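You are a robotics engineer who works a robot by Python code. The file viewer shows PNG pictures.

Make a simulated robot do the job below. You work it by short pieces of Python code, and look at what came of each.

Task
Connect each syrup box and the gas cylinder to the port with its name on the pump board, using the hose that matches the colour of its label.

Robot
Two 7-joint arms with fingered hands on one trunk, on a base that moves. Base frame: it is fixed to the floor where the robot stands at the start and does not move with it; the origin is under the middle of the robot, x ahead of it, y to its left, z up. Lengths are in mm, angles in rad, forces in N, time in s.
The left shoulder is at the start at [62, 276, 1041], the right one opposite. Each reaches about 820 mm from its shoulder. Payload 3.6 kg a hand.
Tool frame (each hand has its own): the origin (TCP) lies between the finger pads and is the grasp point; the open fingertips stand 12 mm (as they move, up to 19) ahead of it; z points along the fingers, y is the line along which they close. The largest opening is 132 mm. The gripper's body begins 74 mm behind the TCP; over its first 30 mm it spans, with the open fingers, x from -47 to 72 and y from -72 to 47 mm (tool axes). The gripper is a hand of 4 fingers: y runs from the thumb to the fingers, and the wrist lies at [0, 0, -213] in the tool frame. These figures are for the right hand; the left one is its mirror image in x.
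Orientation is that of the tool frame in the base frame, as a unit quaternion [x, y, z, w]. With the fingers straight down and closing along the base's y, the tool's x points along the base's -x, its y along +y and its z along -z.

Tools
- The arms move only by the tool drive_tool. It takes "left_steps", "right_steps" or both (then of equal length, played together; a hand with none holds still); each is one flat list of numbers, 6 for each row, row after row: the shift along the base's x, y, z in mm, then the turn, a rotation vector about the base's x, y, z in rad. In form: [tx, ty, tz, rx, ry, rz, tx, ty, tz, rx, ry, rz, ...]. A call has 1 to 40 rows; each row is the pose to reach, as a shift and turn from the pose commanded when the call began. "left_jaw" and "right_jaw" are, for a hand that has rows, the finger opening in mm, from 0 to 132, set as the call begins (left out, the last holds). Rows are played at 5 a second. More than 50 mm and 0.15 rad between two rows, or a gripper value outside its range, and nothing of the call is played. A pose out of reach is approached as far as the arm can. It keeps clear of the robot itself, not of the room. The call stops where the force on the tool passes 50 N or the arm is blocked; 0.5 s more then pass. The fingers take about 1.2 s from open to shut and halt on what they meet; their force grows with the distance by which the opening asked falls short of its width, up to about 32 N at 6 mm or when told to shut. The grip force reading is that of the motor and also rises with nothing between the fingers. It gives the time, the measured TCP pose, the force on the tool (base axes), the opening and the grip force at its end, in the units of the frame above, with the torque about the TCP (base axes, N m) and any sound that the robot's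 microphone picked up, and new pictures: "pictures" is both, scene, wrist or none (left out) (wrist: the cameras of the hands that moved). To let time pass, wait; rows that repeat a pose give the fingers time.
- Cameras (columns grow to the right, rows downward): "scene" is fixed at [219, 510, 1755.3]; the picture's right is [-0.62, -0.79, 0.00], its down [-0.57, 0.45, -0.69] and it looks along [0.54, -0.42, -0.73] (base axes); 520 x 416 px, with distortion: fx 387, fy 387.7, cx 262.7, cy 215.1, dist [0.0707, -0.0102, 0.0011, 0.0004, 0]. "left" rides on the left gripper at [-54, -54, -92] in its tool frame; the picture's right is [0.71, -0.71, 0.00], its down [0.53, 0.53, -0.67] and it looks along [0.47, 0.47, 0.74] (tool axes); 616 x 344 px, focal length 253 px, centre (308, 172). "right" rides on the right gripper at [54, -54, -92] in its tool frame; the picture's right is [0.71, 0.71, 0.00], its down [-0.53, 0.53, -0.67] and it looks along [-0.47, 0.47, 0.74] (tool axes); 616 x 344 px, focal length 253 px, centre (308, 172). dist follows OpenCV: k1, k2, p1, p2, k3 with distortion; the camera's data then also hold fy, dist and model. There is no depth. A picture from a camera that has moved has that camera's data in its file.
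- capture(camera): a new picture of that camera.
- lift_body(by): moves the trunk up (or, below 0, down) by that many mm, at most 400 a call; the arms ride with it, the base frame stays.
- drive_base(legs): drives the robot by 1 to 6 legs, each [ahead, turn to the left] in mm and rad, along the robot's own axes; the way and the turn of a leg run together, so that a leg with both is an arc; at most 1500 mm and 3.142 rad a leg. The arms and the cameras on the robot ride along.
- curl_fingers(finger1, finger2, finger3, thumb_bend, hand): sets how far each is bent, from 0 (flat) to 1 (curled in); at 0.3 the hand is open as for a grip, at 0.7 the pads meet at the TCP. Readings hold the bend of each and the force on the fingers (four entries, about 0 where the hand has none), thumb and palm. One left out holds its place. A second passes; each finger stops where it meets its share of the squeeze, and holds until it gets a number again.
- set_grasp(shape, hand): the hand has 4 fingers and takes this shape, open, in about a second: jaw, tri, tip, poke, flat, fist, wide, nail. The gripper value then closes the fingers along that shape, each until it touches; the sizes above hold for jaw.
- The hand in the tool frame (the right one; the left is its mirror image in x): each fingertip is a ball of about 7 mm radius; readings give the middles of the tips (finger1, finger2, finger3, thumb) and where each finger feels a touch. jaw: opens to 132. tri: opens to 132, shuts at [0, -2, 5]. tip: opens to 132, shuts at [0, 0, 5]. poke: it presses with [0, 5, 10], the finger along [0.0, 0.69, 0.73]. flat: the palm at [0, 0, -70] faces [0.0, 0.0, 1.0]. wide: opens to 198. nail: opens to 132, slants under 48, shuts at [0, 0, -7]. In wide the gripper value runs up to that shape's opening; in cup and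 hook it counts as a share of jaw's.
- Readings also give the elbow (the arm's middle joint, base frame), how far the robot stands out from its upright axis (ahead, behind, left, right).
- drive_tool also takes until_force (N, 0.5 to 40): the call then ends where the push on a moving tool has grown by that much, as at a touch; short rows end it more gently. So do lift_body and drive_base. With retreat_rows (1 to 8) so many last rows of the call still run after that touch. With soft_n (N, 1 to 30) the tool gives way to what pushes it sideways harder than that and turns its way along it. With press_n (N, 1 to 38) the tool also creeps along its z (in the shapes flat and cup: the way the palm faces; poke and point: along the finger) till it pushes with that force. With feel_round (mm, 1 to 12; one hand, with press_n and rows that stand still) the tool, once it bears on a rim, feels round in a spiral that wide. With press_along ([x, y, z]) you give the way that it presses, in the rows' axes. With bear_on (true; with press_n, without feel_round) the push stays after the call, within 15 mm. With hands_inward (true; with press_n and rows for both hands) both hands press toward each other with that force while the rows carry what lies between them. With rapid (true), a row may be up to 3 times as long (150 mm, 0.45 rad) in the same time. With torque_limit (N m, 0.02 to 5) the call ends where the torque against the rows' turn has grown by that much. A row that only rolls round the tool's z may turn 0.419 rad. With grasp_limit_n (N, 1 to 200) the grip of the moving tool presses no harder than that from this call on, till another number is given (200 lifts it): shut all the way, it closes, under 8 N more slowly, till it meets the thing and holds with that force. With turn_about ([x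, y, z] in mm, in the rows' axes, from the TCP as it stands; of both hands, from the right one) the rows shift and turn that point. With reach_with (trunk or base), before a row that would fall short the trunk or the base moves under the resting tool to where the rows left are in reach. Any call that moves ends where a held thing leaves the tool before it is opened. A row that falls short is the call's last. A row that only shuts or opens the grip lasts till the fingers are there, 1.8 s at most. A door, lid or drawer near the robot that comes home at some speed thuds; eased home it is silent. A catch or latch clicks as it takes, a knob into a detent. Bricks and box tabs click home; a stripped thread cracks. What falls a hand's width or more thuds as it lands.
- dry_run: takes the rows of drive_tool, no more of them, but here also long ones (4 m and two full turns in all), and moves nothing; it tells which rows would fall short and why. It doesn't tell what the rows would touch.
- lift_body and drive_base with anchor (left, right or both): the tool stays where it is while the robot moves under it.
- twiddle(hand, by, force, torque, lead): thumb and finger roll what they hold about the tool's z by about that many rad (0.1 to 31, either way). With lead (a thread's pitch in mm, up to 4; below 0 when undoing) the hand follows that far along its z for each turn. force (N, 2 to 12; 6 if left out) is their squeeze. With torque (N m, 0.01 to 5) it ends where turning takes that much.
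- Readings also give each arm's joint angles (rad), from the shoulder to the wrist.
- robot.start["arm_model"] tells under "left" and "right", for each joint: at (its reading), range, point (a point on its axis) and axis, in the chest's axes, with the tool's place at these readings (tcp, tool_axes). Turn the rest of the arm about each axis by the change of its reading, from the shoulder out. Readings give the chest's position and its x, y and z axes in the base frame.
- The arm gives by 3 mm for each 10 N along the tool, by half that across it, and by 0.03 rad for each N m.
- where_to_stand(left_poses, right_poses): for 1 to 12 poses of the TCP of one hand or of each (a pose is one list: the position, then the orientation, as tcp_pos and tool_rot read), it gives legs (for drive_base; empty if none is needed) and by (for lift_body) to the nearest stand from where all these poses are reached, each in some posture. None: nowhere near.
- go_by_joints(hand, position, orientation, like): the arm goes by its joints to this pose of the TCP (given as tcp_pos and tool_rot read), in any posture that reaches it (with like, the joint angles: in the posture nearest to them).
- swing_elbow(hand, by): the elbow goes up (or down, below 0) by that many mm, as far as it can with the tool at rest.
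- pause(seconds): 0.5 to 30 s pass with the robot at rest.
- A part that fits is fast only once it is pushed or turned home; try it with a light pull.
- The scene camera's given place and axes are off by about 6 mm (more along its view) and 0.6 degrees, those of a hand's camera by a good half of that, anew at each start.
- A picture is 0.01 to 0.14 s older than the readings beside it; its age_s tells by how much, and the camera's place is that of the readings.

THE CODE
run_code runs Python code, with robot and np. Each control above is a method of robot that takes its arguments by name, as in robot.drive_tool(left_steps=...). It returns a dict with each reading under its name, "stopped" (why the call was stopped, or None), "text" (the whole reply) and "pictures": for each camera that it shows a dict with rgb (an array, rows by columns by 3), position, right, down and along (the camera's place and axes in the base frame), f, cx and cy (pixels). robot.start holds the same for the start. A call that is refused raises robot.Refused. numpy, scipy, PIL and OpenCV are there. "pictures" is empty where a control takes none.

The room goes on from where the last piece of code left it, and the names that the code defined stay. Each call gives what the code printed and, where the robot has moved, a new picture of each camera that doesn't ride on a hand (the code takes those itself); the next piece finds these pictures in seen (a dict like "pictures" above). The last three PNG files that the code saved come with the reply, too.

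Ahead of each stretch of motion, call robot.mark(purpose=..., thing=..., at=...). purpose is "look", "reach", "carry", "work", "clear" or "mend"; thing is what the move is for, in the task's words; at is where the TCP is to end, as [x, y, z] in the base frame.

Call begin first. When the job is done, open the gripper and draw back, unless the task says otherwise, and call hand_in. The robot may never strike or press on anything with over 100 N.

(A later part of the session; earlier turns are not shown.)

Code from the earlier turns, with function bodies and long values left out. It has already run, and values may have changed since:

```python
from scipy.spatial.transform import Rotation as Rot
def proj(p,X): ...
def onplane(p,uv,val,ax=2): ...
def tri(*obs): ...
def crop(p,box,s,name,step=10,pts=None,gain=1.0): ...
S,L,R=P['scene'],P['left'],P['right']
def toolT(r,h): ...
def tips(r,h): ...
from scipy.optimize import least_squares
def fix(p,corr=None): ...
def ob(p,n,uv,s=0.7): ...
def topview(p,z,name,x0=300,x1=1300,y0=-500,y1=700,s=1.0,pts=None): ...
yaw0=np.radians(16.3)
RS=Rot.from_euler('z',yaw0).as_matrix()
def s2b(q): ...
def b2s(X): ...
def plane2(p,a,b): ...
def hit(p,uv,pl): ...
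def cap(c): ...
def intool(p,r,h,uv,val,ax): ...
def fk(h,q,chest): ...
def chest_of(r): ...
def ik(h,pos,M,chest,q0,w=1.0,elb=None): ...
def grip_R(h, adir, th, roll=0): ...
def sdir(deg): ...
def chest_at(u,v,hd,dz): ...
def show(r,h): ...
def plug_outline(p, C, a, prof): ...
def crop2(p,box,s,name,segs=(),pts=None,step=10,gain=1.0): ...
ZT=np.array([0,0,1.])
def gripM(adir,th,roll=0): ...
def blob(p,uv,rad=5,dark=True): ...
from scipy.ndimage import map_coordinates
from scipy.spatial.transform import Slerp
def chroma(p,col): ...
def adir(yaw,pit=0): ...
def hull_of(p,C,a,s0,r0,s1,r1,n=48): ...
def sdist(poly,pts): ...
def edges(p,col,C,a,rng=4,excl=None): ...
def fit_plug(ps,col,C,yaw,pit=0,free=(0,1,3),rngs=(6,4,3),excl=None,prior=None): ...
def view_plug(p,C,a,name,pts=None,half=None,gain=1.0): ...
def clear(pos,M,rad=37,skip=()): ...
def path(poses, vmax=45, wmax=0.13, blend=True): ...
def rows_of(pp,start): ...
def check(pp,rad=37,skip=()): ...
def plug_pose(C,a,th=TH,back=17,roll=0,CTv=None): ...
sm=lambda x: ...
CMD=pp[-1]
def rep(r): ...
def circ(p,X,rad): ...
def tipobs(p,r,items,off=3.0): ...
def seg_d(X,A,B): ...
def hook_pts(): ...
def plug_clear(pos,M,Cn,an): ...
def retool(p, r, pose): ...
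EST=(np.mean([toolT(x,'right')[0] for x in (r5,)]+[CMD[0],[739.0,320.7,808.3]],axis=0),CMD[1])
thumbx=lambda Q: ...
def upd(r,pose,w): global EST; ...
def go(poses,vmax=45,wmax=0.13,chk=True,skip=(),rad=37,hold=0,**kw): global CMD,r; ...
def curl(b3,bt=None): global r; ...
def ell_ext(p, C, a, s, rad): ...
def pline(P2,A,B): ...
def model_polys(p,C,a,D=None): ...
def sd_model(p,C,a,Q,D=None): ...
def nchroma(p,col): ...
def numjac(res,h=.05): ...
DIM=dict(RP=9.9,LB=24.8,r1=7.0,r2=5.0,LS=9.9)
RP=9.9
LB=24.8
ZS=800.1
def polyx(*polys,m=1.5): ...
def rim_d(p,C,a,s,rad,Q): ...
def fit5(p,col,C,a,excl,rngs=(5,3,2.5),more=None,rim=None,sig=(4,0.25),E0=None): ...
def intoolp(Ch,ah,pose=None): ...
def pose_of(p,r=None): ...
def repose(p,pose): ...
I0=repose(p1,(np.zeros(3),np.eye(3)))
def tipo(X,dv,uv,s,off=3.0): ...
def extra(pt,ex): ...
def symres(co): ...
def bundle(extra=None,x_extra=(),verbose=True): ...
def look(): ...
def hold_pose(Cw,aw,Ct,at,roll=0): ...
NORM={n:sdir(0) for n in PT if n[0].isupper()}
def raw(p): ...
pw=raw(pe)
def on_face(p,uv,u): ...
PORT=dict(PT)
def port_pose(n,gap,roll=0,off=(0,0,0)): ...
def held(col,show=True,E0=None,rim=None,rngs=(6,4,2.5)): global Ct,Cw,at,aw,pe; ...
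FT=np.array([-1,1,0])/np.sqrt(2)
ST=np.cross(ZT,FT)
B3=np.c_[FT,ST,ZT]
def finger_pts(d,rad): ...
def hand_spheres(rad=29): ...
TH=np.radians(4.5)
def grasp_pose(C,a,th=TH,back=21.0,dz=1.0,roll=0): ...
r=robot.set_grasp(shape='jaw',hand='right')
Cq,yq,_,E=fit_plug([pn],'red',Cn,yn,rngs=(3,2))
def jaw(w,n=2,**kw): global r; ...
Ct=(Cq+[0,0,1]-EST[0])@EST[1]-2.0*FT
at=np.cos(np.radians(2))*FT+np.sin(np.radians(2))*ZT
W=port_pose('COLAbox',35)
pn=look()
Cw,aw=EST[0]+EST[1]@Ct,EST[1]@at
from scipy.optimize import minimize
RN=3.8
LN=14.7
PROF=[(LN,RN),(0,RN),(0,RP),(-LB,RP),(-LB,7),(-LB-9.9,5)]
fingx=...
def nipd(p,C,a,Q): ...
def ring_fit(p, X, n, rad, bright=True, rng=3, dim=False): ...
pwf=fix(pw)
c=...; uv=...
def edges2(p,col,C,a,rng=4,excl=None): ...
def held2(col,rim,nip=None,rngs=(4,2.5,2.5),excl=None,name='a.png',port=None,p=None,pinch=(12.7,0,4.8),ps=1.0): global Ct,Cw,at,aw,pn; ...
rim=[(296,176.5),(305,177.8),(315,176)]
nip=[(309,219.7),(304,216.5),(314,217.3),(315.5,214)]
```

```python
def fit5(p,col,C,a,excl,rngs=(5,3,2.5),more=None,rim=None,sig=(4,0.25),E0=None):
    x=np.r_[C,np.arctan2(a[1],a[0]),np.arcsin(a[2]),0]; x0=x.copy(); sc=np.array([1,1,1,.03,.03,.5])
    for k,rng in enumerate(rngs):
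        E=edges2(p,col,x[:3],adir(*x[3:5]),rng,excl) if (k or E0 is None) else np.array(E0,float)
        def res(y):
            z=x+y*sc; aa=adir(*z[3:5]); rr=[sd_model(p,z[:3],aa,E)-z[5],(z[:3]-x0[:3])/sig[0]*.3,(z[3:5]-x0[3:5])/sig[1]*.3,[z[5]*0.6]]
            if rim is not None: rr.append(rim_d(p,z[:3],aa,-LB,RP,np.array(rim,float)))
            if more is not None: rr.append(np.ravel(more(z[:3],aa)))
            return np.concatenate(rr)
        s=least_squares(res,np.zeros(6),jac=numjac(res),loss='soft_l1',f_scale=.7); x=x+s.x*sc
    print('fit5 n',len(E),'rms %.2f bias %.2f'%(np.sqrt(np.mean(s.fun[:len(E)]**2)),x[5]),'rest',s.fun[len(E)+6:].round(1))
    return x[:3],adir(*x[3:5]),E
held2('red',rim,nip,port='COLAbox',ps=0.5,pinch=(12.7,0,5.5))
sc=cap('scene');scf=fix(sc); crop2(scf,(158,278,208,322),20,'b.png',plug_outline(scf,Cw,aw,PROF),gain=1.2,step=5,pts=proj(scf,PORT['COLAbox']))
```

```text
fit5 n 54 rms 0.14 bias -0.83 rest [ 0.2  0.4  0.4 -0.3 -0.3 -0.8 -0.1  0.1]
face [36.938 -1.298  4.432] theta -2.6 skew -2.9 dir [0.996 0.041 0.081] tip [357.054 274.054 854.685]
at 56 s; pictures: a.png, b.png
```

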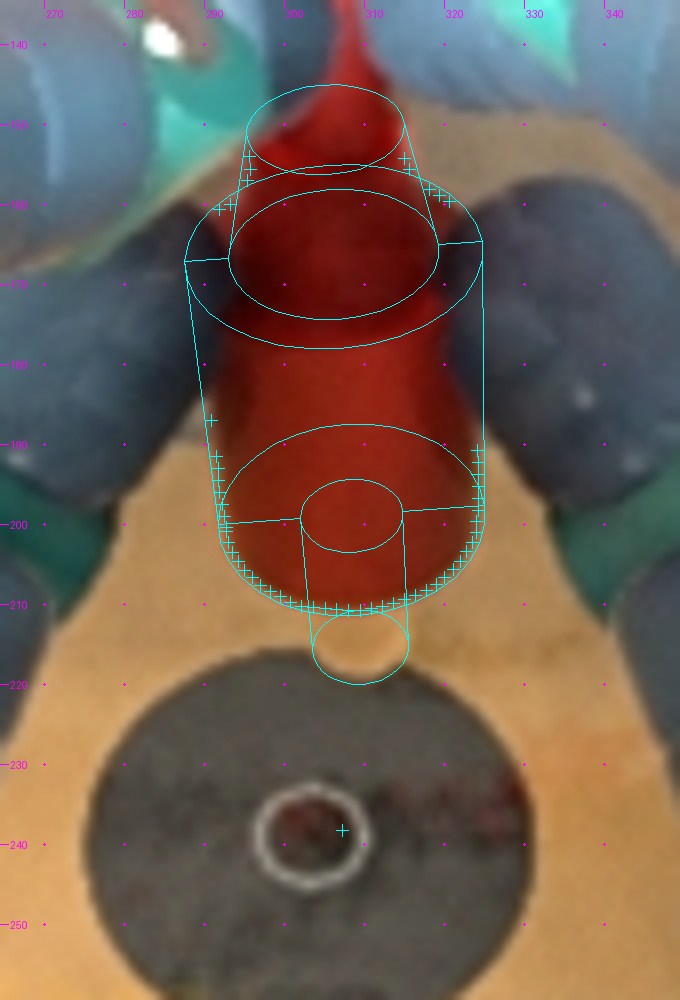

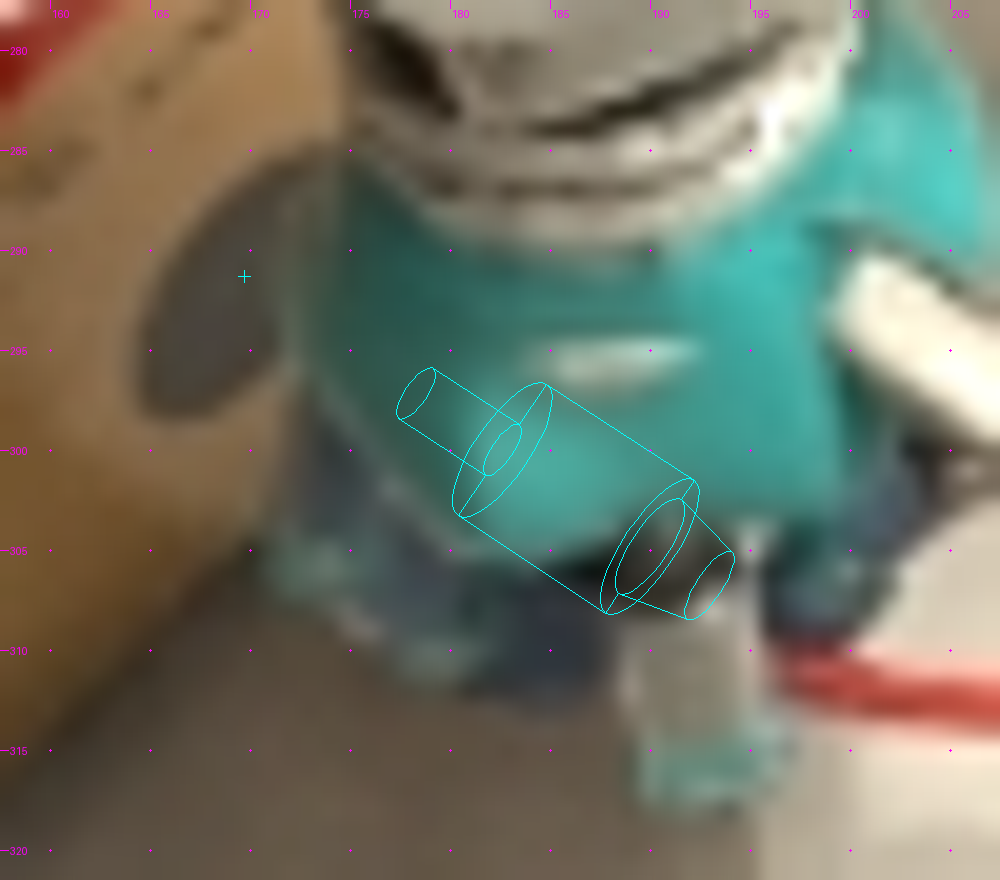

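```python
PORT['COLAbox']=c
def tip_pose(T,n,up=0.0,roll=0):
    aw_=n*np.cos(up)+np.array([0,0,np.sin(up)])
    return hold_pose(np.array(T)-LN*aw_,aw_,Ct,at,roll)
def sight(pose):
    v=pose[1]@(Ct+LN*at-fix(I0)['position']); return v/np.linalg.norm(v)
def aim_pose(name,gap,up=0.0,roll=0):
    p0=tip_pose(PORT[name],NORM[name],up,roll); v=sight(p0); return p0[0]-v*gap/(v@NORM[name]),p0[1]
UP=np.radians(2.0)
go([aim_pose('COLAbox',7,UP)],vmax=10,wmax=0.04,rad=18)
pn=look(); held2('red',rim,None,port='COLAbox',ps=0.5,pinch=(12.7,0,5.5),rngs=(2.5,2.5))
c2,rr2,uv2=ring_fit(pn,PORT['COLAbox'],NORM['COLAbox'],20.6,False,2); print(b2s(c2),rr2,uv2,proj(pn,Cw+LN*aw),pn['meas'][0]-EST[0])
crop2(pn,(265,170,350,260),11,'b.png',gain=2.0)
```

```text
rows 5 {'shelf': (44.4, 'sph', 25, 'row', 0), 'cola': (16.1, 'sph', 13, 'row', 4)}
t 57.7 stop None tcp [766.3 324.2 860.8] err [-0.708 -0.06  -0.112] [ 0.296 -0.155  0.073] F [0.1, -0.8, -0.3] elbow [ 142.   58. 1120.] q [1.175, 0.232, -0.913, 0.686, 1.047, -1.47, 0.206]
  tips [[10.8, 0.3, 7.2], [0.0, 17.6, 4.6], [-18.4, 0.2, 4.2], [0.3, -9.1, 6.5]] ff [0.0, 26.6, 25.8, 0.0, 0.0, 0.0] bend [0.66, 0.64, 0.64, 0.7]
fit5 n 41 rms 0.35 bias -0.91 rest [ 0.1  0.1  0.1 -0.1]
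face [36.823 -1.493  3.537] theta -4.5 skew -3.5 dir [0.998 0.001 0.069] tip [383.758 270.193 857.993]
[390.985 270.502 850.801] 20.468318709760304 [311.08  215.192] [310.125 216.942] [-0.974 -0.428  0.373]
at 58 s; pictures: scene, a.png, b.png
```

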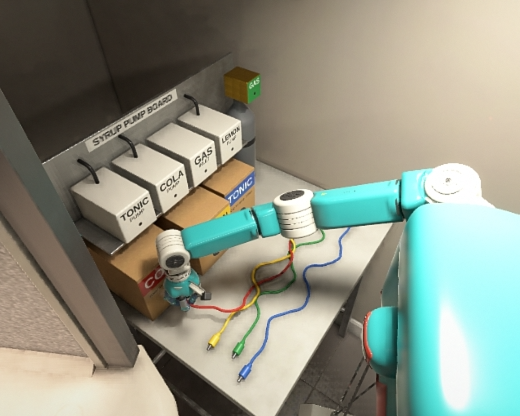

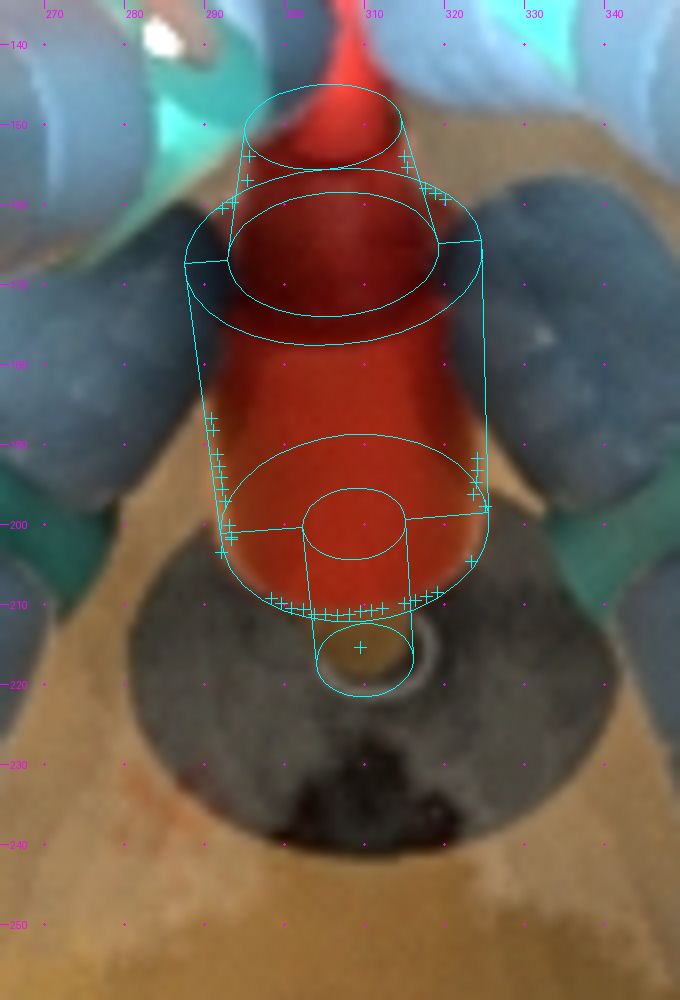

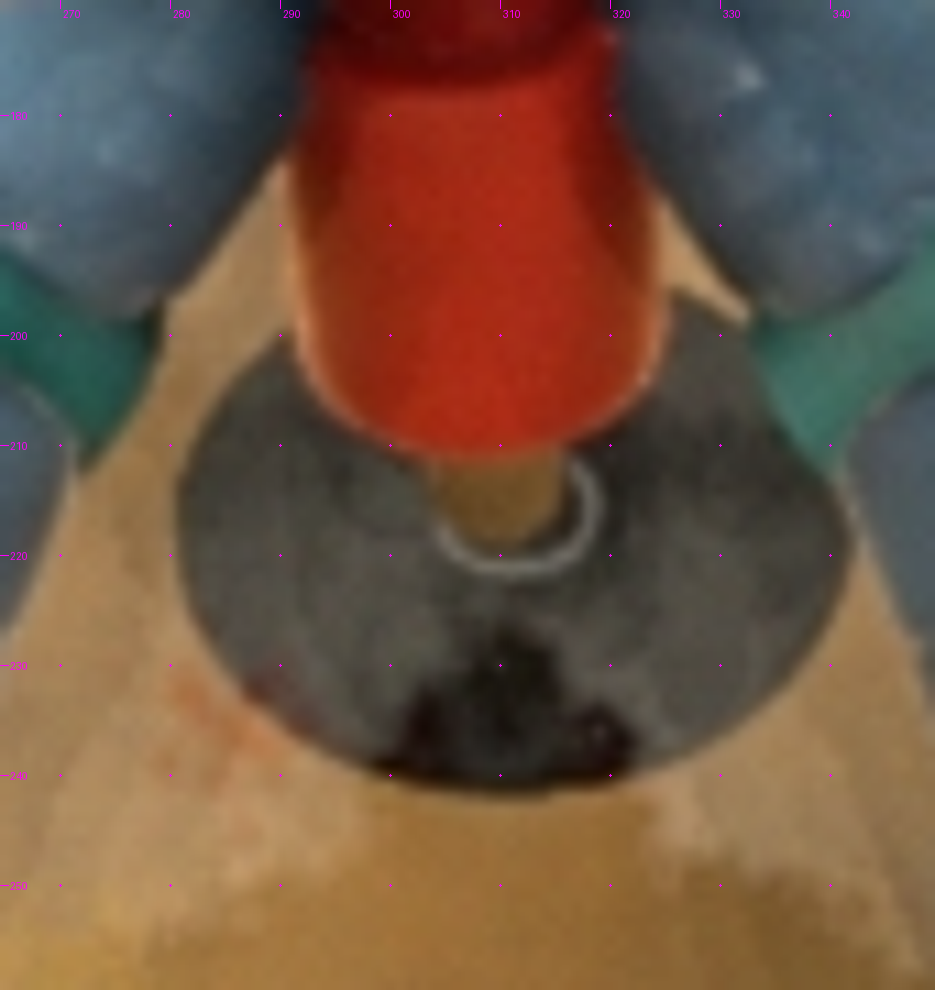

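```python
def set_held(face,th,skew):
    global Ct,at
    Ct=B3@np.array(face); th,skew=np.radians([th,skew]); at=B3@np.array([np.cos(th)*np.cos(skew),np.sin(skew),np.sin(th)*np.cos(skew)])
set_held([36.94,-1.3,4.43],-2.6,-2.9)
c1,rr1,uv1=ring_fit(pn,c2,NORM['COLAbox'],4.77,True,1); print(b2s(c1),rr1,uv1,proj(pn,EST[0]+EST[1]@(Ct+LN*at)))
PORT['COLAbox']=(c1+c2)/2
robot.mark(purpose="work",thing="red hose's plug into the COLA box",at=[float(v) for v in tip_pose(PORT['COLAbox']+LN*NORM['COLAbox'],NORM['COLAbox'],UP)[0]])
go([aim_pose('COLAbox',4,UP),aim_pose('COLAbox',-0.8,UP)],vmax=1.6,wmax=0.02,rad=18,until_force=2.5,chk=False)
pn=look(); Cw,aw=EST[0]+EST[1]@Ct,EST[1]@at; print(b2s(Cw+LN*aw))
crop2(pn,(265,150,350,250),10,'b.png',gain=2.0)
```

```text
[390.987 270.779 851.4  ] 4.504433915136992 [311.506 215.891] [309.576 215.331]
t 59.9 stop None tcp [773.7 327.7 855.2] err [-0.582  0.514  0.443] [ 0.068 -0.071 -0.166] F [0.1, -0.2, -0.4] elbow [ 133.   74. 1125.] q [1.21, 0.178, -0.906, 0.529, 1.052, -1.422, 0.127]
  tips [[10.8, 0.3, 7.2], [0.0, 17.6, 4.6], [-18.4, 0.2, 4.2], [0.3, -9.1, 6.5]] ff [0.1, 26.7, 25.9, 0.1, 0.0, 0.1] bend [0.66, 0.64, 0.64, 0.7]
[391.724 270.677 850.533]
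at 60 s; pictures: scene, b.png
```

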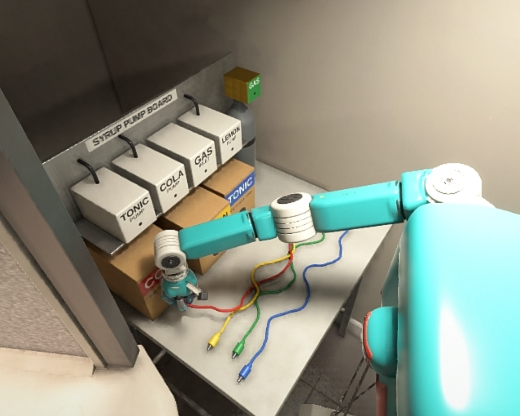

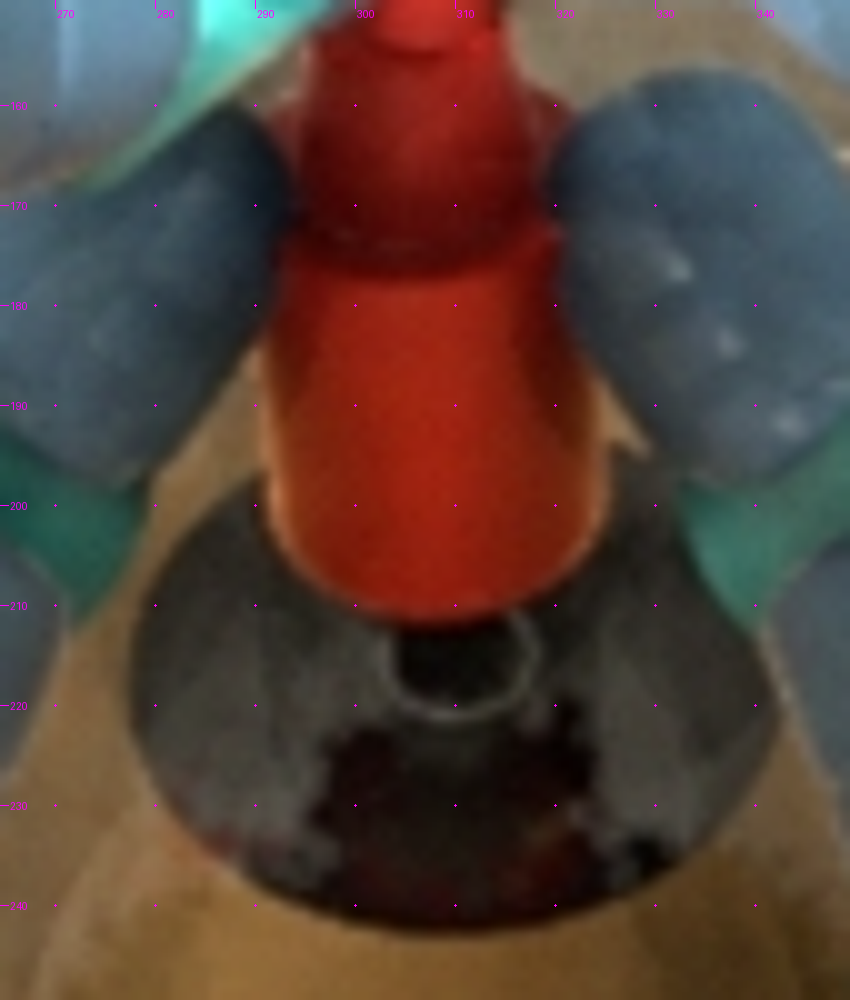

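```python
n=NORM['COLAbox']
go([(EST[0]+7*n,EST[1])],vmax=1.6,until_force=5,chk=False); print(r.get('right_touch'),r['right_ft_torque'])
pn=look(); Cw,aw=EST[0]+EST[1]@Ct,EST[1]@at; print(b2s(Cw+LN*aw))
crop2(pn,(265,150,350,250),10,'b.png',gain=2.0)
```

```text
t 62.1 stop stopped in row 7 (right hand): the force on the tool changed by as much as was asked; the commanded pose now lies on the row's line, as far along as the tool got tcp [778.5 329.1 854.5] err [-2.43  -0.069 -0.323] [0.012 0.192 0.079] F [-1.2, -0.4, -0.3] elbow [ 133.   88. 1135.] q [1.241, 0.143, -0.897, 0.422, 1.059, -1.4, 0.072]
  tips [[10.8, 0.3, 7.2], [0.0, 17.6, 4.6], [-18.4, 0.2, 4.2], [0.3, -9.1, 6.5]] ff [0.0, 27.0, 27.2, 0.0, 0.1, 0.0] bend [0.66, 0.64, 0.64, 0.7]
[None, [-2.8, 15.3, 5.0], [-16.0, 2.7, 5.2], None] [0.02, -0.03, 0.07]
[396.36  271.308 850.046]
at 62 s; pictures: scene, b.png
```

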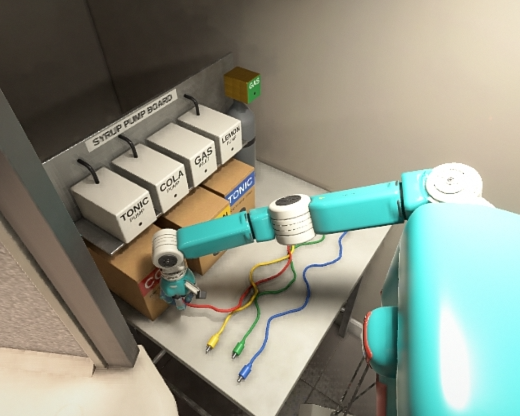

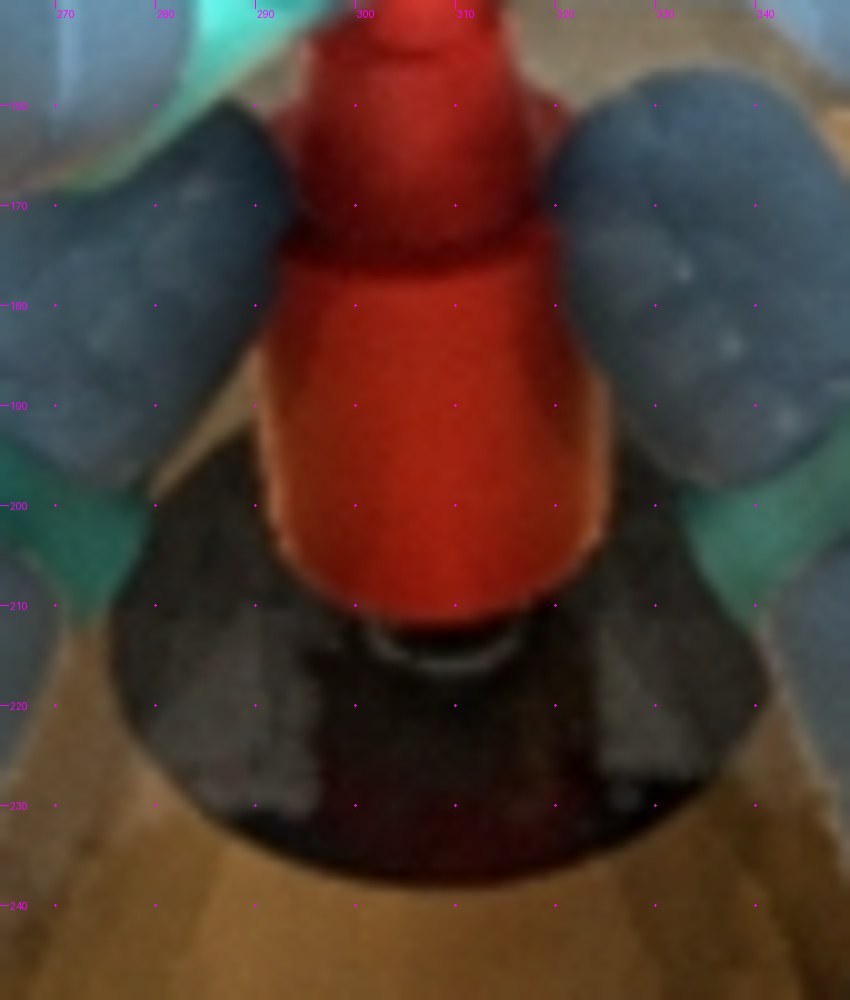

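```python
PIN=B3@np.array([12.7,0,5.5])
def lean(pose,deg,shift,piv=None):
    piv=PIN if piv is None else piv
    X=pose[0]+pose[1]@piv; M=pose[1]@Rot.from_rotvec(-ST*np.radians(deg)).as_matrix()
    return X+np.array(shift)-M@piv,M
tst=lean(EST,4,[0,0,0]); print('z tilt now/after',np.degrees(np.arcsin(EST[1][:,2]@n)),np.degrees(np.arcsin(tst[1][:,2]@n)))
E_in=EST
go([lean(EST,4,13*n+[0,0,0.8])],vmax=1.8,wmax=0.012,until_force=22,chk=False); print(r['text'][-900:])
pn=look(); Cw,aw=EST[0]+EST[1]@Ct,EST[1]@at; print(b2s(Cw+LN*aw))
crop2(pn,(235,140,380,260),7,'b.png',gain=2.0)
```

```text
z tilt now/after -0.7655719646335687 -4.760616361842673
t 63.6 stop None tcp [780.4 327.6 856.1] err [-11.024  -5.135  -0.067] [ 0.326 -3.014  0.265] F [-3.2, 0.7, 0.7] elbow [ 116.  122. 1153.] q [1.33, 0.045, -0.895, 0.14, 1.119, -1.347, -0.075]
  tips [[10.8, 0.3, 7.2], [0.0, 17.6, 4.6], [-18.4, 0.2, 4.2], [0.3, -9.1, 6.5]] ff [0.0, 29.8, 26.7, 0.1, 0.0, 0.0] bend [0.66, 0.64, 0.64, 0.7]
.7]
right_ft_torque: [0.02, -0.04, 0.08]
right_grip_width: 9.8
right_grasp_force: 23.9
right_shape: jaw
right_bend: [0.66, 0.64, 0.64, 0.7]
right_finger forces: [0.0, 29.8, 26.7, 0.1, 0.0, 0.0]
right_fingertips: [[10.8, 0.3, 7.2], [0.0, 17.6, 4.6], [-18.4, 0.2, 4.2], [0.3, -9.1, 6.5]]
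right_touch: [-, [-2.7, 15.3, 6.6], [-16.1, 3.2, 4.6], -]
right_joint angles: [1.33, 0.045, -0.895, 0.14, 1.119, -1.347, -0.075]
right_elbow: [601.5, 120.9, 1153.2]
right hand out of reach, approached as far as the arm can: row 5 (row 5: the arm is stretched; short by 4.0 mm and 0.017 rad)
right joints allow a turn about the tool's z of: [2.967, -2.967]
trunk travel left (down, up): [-499.0, 176.0]
robot x, y, heading: [215.7, 82.8, 0.63]
stands out: [653.0, 261.0, 612.0, 353.0]
chest position: [220.4, 86.0, 1220.8]
chest axes: [[0.8062, 0.5916, -0.011], [-0.5916, 0.8062, -0.0002], [0.0088, 0.0067, 0.9999]]
[407.608 270.946 848.519]
at 64 s; pictures: scene, b.png
```

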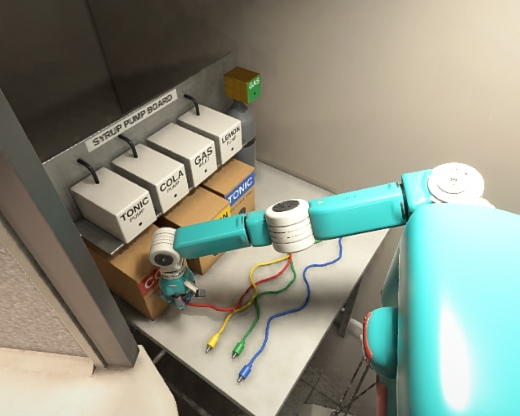

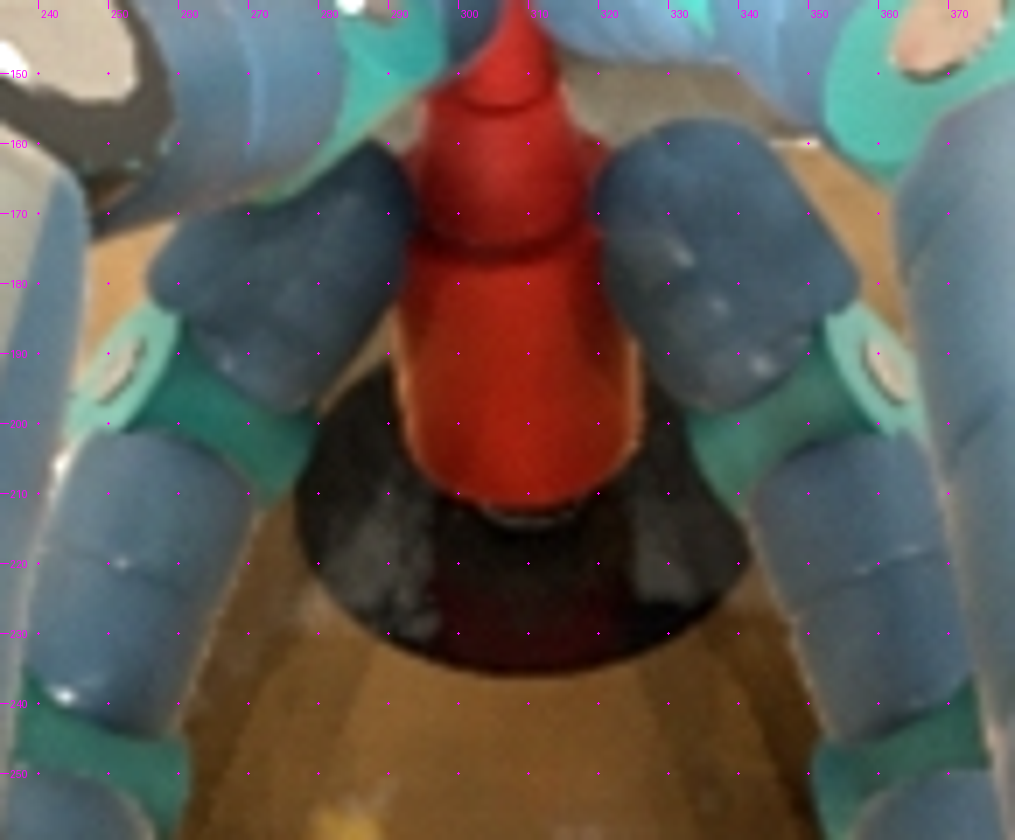

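```python
def lean(pose,deg,shift,piv=None):
    piv=PIN if piv is None else piv
    X=pose[0]+pose[1]@piv; M=pose[1]@Rot.from_rotvec(ST*np.radians(deg)).as_matrix()
    return X+np.array(shift)-M@piv,M
EST=pn['meas']; tilt=lambda P_:np.degrees(np.arcsin(P_[1][:,2]@n))
print('tilt',tilt(EST),'pinch',b2s(EST[0]+EST[1]@PIN))
go([lean(EST,2.5,1.5*n),lean(EST,5,8*n+[0,0,0.3])],vmax=1.6,wmax=0.012,until_force=20,chk=False); print([l for l in r['text'].split('\n') if 'reach' in l or 'sound' in l or 'touch' in l or 'heard' in l])
pn=look(); print('tilt',tilt(pn['meas']),'pinch',b2s(pn['meas'][0]+pn['meas'][1]@PIN))
crop2(pn,(235,140,380,260),7,'b.png',gain=2.0)
```

```text
tilt -1.7249230691093116 pinch [358.763 269.537 849.897]
t 65.9 stop None tcp [780.5 329.3 853.4] err [-7.236 -0.321 -1.56 ] [-0.088  1.251 -0.404] F [-14.0, -4.0, -0.1] elbow [ 135.   78. 1131.] q [1.229, 0.182, -0.983, 0.511, 1.091, -1.372, 0.136]
  tips [[10.8, 0.3, 7.2], [0.0, 17.6, 4.6], [-18.4, 0.2, 4.2], [0.3, -9.1, 6.5]] ff [0.0, 33.7, 33.2, 0.1, 0.0, 0.1] bend [0.66, 0.64, 0.64, 0.7]
['right_touch: [-, [-3.0, 16.1, 5.7], [-16.5, 2.5, 5.9], -]']
tilt 2.112418388510959 pinch [359.511 270.58  848.474]
at 66 s; pictures: scene, b.png
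```

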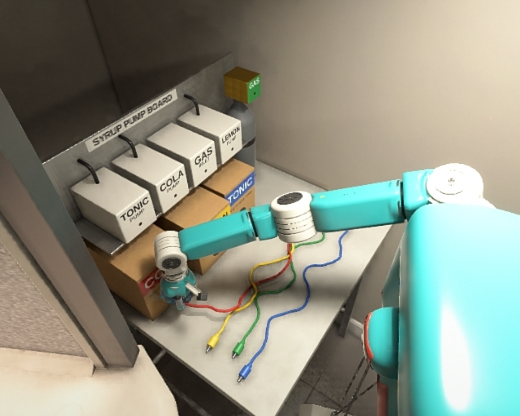

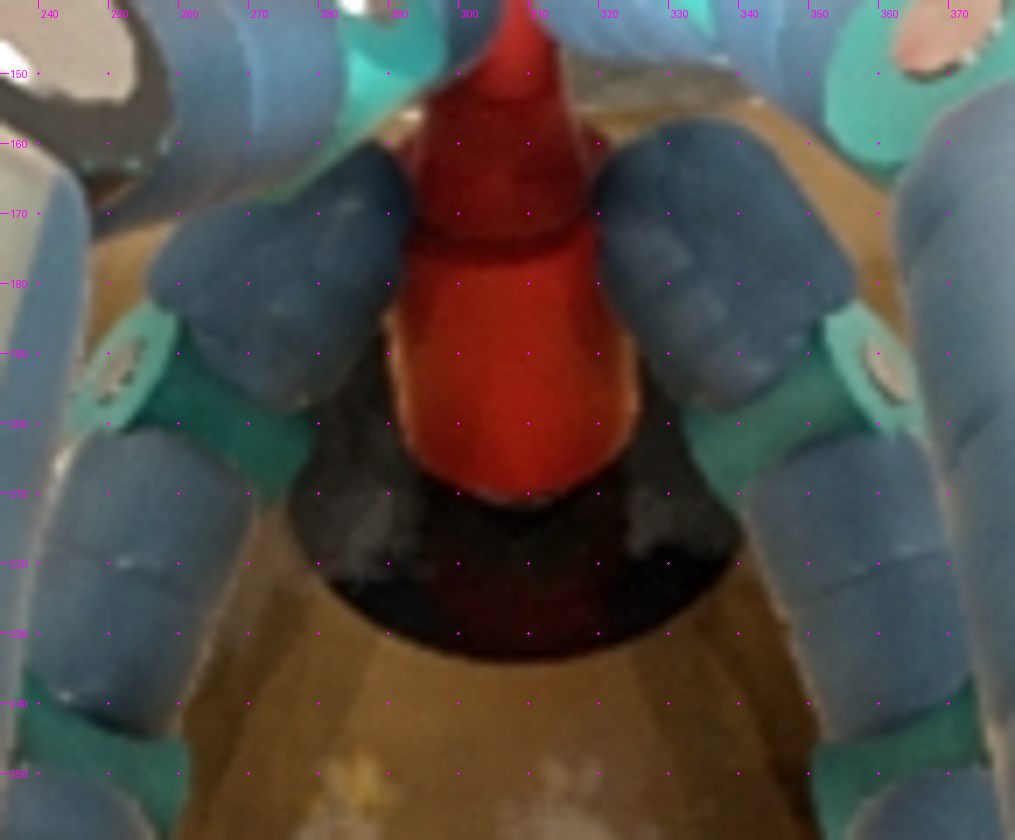

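```python
def snd(r): print([l for l in r['text'].split('\n') if not any(l.startswith(s) for s in('left_','right_','time_s','chest','stands','robot x','trunk','right joints','left joints'))])
def rel(poses_fn,**kw): pass
EST=CMD
go([lean(EST,0,1.0*n+[0,0,3.0]),lean(EST,0,5.5*n+[0,0,3.0])],vmax=1.3,until_force=13,chk=False); snd(r); print(r['right_touch'],r['right_ft_torque'])
pn=look(); print('tilt',tilt(pn['meas']),'pinch',b2s(pn['meas'][0]+pn['meas'][1]@PIN))
crop2(pn,(235,140,380,260),7,'b.png',gain=2.0)
```

```text
t 67.8 stop None tcp [786.9 329.8 855.2] err [-6.128 -1.318 -2.76 ] [-0.148  0.666  0.065] F [-14.3, -4.3, -2.6] elbow [ 134.   83. 1135.] q [1.243, 0.168, -0.981, 0.469, 1.089, -1.361, 0.11]
  tips [[10.8, 0.3, 7.2], [0.0, 17.6, 4.6], [-18.4, 0.2, 4.2], [0.3, -9.1, 6.5]] ff [0.0, 37.4, 32.6, 0.0, 0.0, 0.1] bend [0.66, 0.64, 0.64, 0.7]
   heard snap
['heard: snap']
[None, [-3.1, 15.3, 5.6], [-15.4, 3.2, 6.1], None] [-0.01, 0.06, 0.21]
tilt 2.6759419156096325 pinch [365.815 270.423 850.954]
at 68 s; pictures: scene, b.png
```

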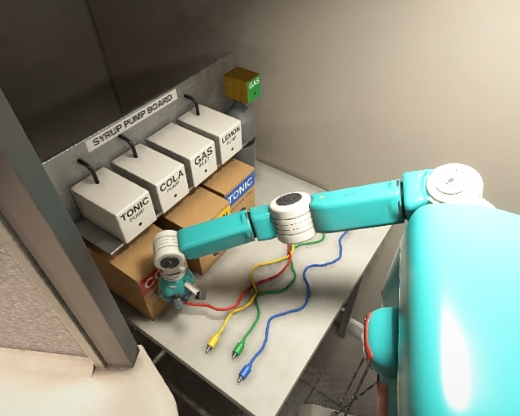

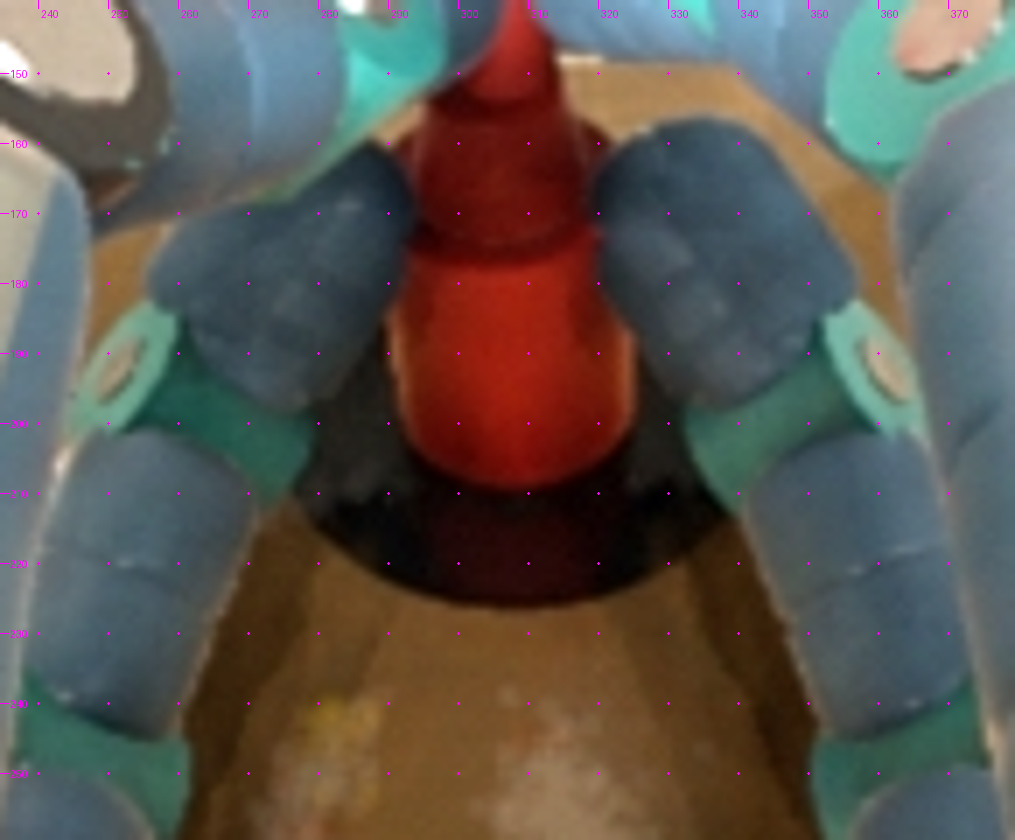

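```python
EST=CMD
robot.mark(purpose="work",thing="light pull on the red plug in the COLA box",at=[float(v) for v in EST[0]-8.3*n])
go([lean(EST,0,-8.3*n+[0,0,-2.0])],vmax=3,chk=False,hold=2); snd(r); print(r.get('right_mean force'))
pn=look(); print('tilt',tilt(pn['meas']),'pinch',b2s(pn['meas'][0]+pn['meas'][1]@PIN))
crop2(pn,(235,140,380,260),7,'b.png',gain=2.0)
```

```text
t 69.3 stop None tcp [785.9 329.  856.2] err [0.859 0.141 0.24 ] [ 0.144 -0.01  -0.182] F [-0.7, 2.8, -2.6] elbow [ 138.   71. 1128.] q [1.218, 0.206, -0.986, 0.571, 1.073, -1.379, 0.164]
  tips [[10.8, 0.3, 7.2], [0.0, 17.6, 4.6], [-18.4, 0.2, 4.2], [0.3, -9.1, 6.5]] ff [0.0, 30.5, 24.8, 0.0, 0.0, 0.0] bend [0.66, 0.64, 0.64, 0.7]
[]
[-0.76, 2.95, -1.82]
tilt 3.287316953816653 pinch [364.788 269.654 851.075]
at 69 s; pictures: scene, b.png
```

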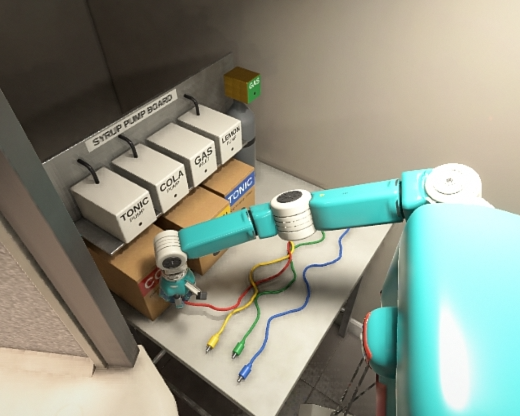

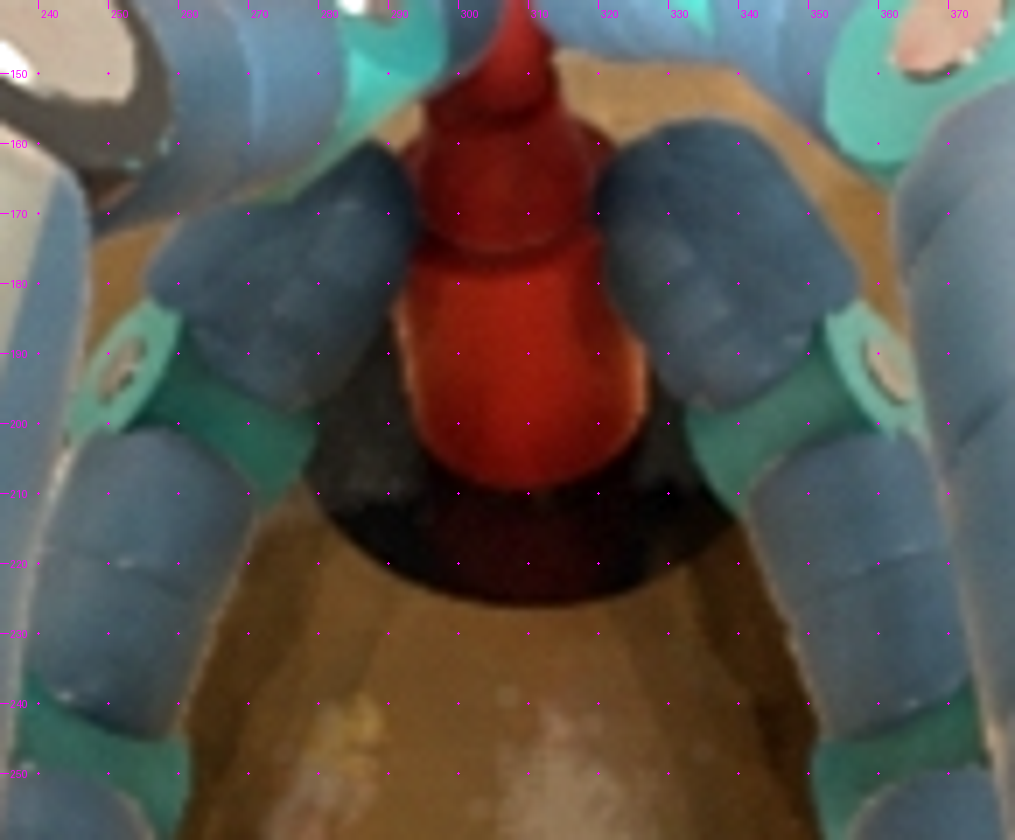

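```python
EST=CMD
go([lean(EST,0,-3.0*n+[0,0,-0.5])],vmax=3,chk=False,hold=2); snd(r); print(np.array(r.get('right_mean force'))@RS)
pn=look(); print('pinch',b2s(pn['meas'][0]+pn['meas'][1]@PIN))
crop2(pn,(235,140,380,260),7,'b.png',gain=2.0)
sc=cap('scene'); scf=fix(sc); SC=sc
y0=np.radians(100); C0=onplane(scf,(212.5,341.5),ZS+RP)
Cy,ywy,_,E=fit_plug([scf],'yellow',C0,y0,rngs=(3,2,2)); print(b2s(Cy),np.degrees(ywy-yaw0))
topview(scf,ZS+5,'a.png',x0=450,x1=1000,y0=-350,y1=450,s=1.6,pts=Cy)
```

```text
t 70.4 stop None tcp [785.4 328.6 856.2] err [3.245 0.558 0.74 ] [ 0.144 -0.01  -0.182] F [5.1, 3.2, -1.9] elbow [ 139.   68. 1127.] q [1.211, 0.215, -0.988, 0.597, 1.066, -1.384, 0.182]
  tips [[10.8, 0.3, 7.2], [0.0, 17.6, 4.6], [-18.4, 0.2, 4.2], [0.3, -9.1, 6.5]] ff [0.0, 28.4, 22.1, 0.0, 0.0, 0.0] bend [0.66, 0.63, 0.64, 0.7]
[]
[ 5.637  2.53  -1.89 ]
pinch [363.796 268.22  850.833]
fit yellow [648.526 330.224 810.   ] yaw 109.5 pit 0.0 bias -0.04 n [45] rms 0.28
[220.343 309.835 810.   ] 93.21795564912114
at 70 s; pictures: scene, b.png, a.png
```

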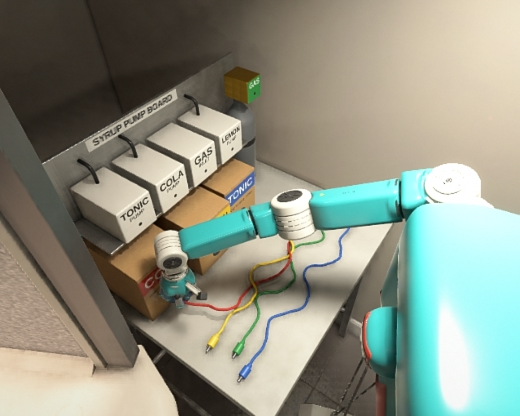

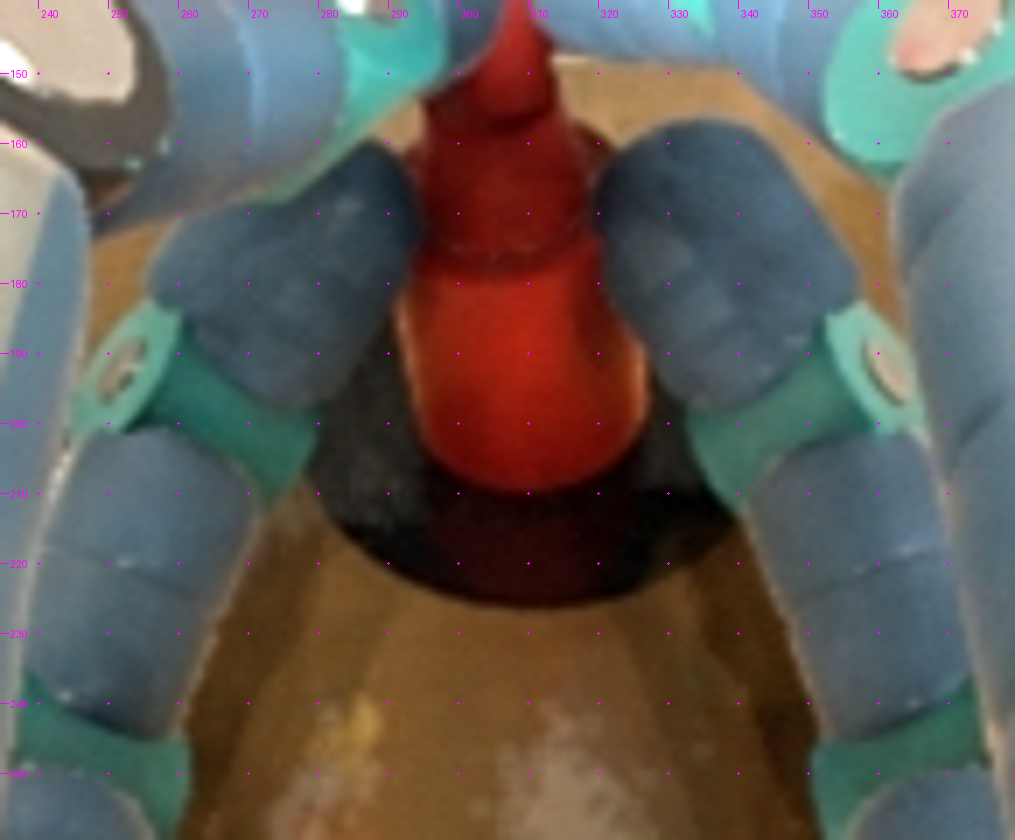

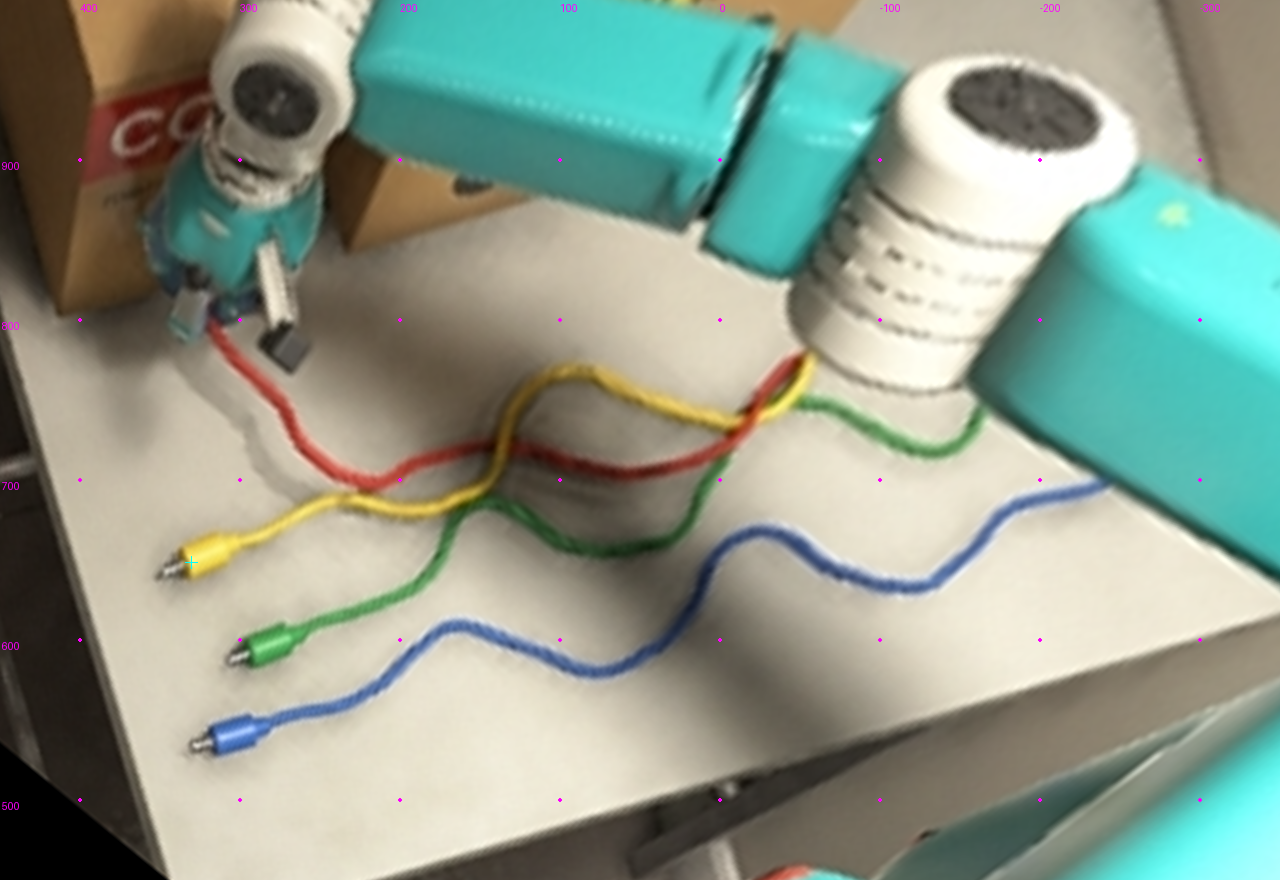

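```python
def grasp_pose(C,a,th=TH,back=19.8,dz=1.5,roll=0):
    M=gripM(a,th,roll); return C-back*np.array(a)+[0,0,dz]-M@(16.8*FT+5.4*ZT),M
def release(n,up=45,backoff=12):
    global EST
    EST=CMD
    robot.mark(purpose="clear",thing="the seated plug",at=[float(v) for v in EST[0]-backoff*n+[0,0,up]])
    jaw(32,2)
    return [(EST[0]-0.7*backoff*n+[0,0,3],EST[1]),(EST[0]-(backoff+6)*n+[0,0,up],EST[1])]
ay=adir(ywy); G=grasp_pose(Cy,ay); pre=(G[0]+[0,0,45],G[1])
w=release(n)
go(w,vmax=16,rad=24,chk=False,right_jaw=40)
pn=look(); crop2(pn,(200,60,420,270),4,'b.png',gain=1.6,step=20)
robot.mark(purpose="reach",thing="yellow hose's left plug",at=[float(v) for v in G[0]])
mid=((EST[0]+pre[0])/2+[0,0,15],Slerp([0,1],Rot.from_matrix([EST[1],pre[1]]))(0.5).as_matrix())
go([mid,pre],vmax=30,wmax=0.14,rad=29,right_jaw=44)
pn=look(); Cn,yn,_,E=fit_plug([pn],'yellow',Cy,ywy,rngs=(7,4,3,2)); an=adir(yn)
crop2(pn,(150,20,470,270),4,'a.png',plug_outline(pn,Cn,an,PROF),gain=1.2,step=20)
```

```text
t 72.5 stop None tcp [785.7 329.  855.4] err [ 3.545  0.958 -0.06 ] [ 0.144 -0.01  -0.182] F [-1.5, 0.5, 1.3] elbow [ 138.   68. 1126.] q [1.213, 0.208, -0.988, 0.581, 1.068, -1.379, 0.173]
  tips [[22.8, 0.0, 5.2], [0.1, 23.2, 5.2], [-22.8, 0.1, 4.7], [0.5, -23.5, 4.6]] ff [0.0, 1.7, 0.0, 0.0, 0.0, 0.0] bend [0.6, 0.6, 0.6, 0.6]
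  width 32.9 grasp 0.1 touch [None, [-5.2, 52.1, -33.0], None, None]
t 73.9 stop None tcp [765.  321.7 900.4] err [ 0.165 -1.441 -0.06 ] [ 0.087 -0.228 -0.405] F [0.0, 0.1, -0.3] elbow [ 155.   31. 1130.] q [1.192, 0.332, -0.965, 0.915, 1.066, -1.532, 0.34]
  tips [[26.7, -0.4, 5.5], [-0.4, 27.1, 4.7], [-27.1, -0.8, 5.0], [0.3, -27.1, 5.0]] ff [0.0, 0.0, 0.0, 0.0, 0.1, 0.0] bend [0.58, 0.58, 0.58, 0.58]
rows 15 {'shelf': (46.6, 'sph', 10, 'row', 14), 'cola': (22.5, 'sph', 18, 'row', 0)}
t 77.4 stop None tcp [661.3 295.9 860. ] err [ 0.421  0.523 -0.565] [-0.169 -0.008 -0.189] F [0.3, 1.2, 0.4] elbow [ 156.  -22. 1108.] q [1.079, 0.476, -1.161, 1.401, 1.18, -1.422, -0.981]
  tips [[29.5, -0.3, 4.9], [-0.3, 29.4, 5.2], [-28.0, -0.3, 4.5], [-0.3, -28.6, 4.4]] ff [0.0, 0.0, 0.1, 0.0, 0.1, 0.1] bend [0.57, 0.57, 0.57, 0.57]
fit yellow [645.348 335.497 810.   ] yaw 113.7 pit 0.0 bias -0.48 n [67] rms 0.14
at 77 s; pictures: scene, b.png, a.png
```

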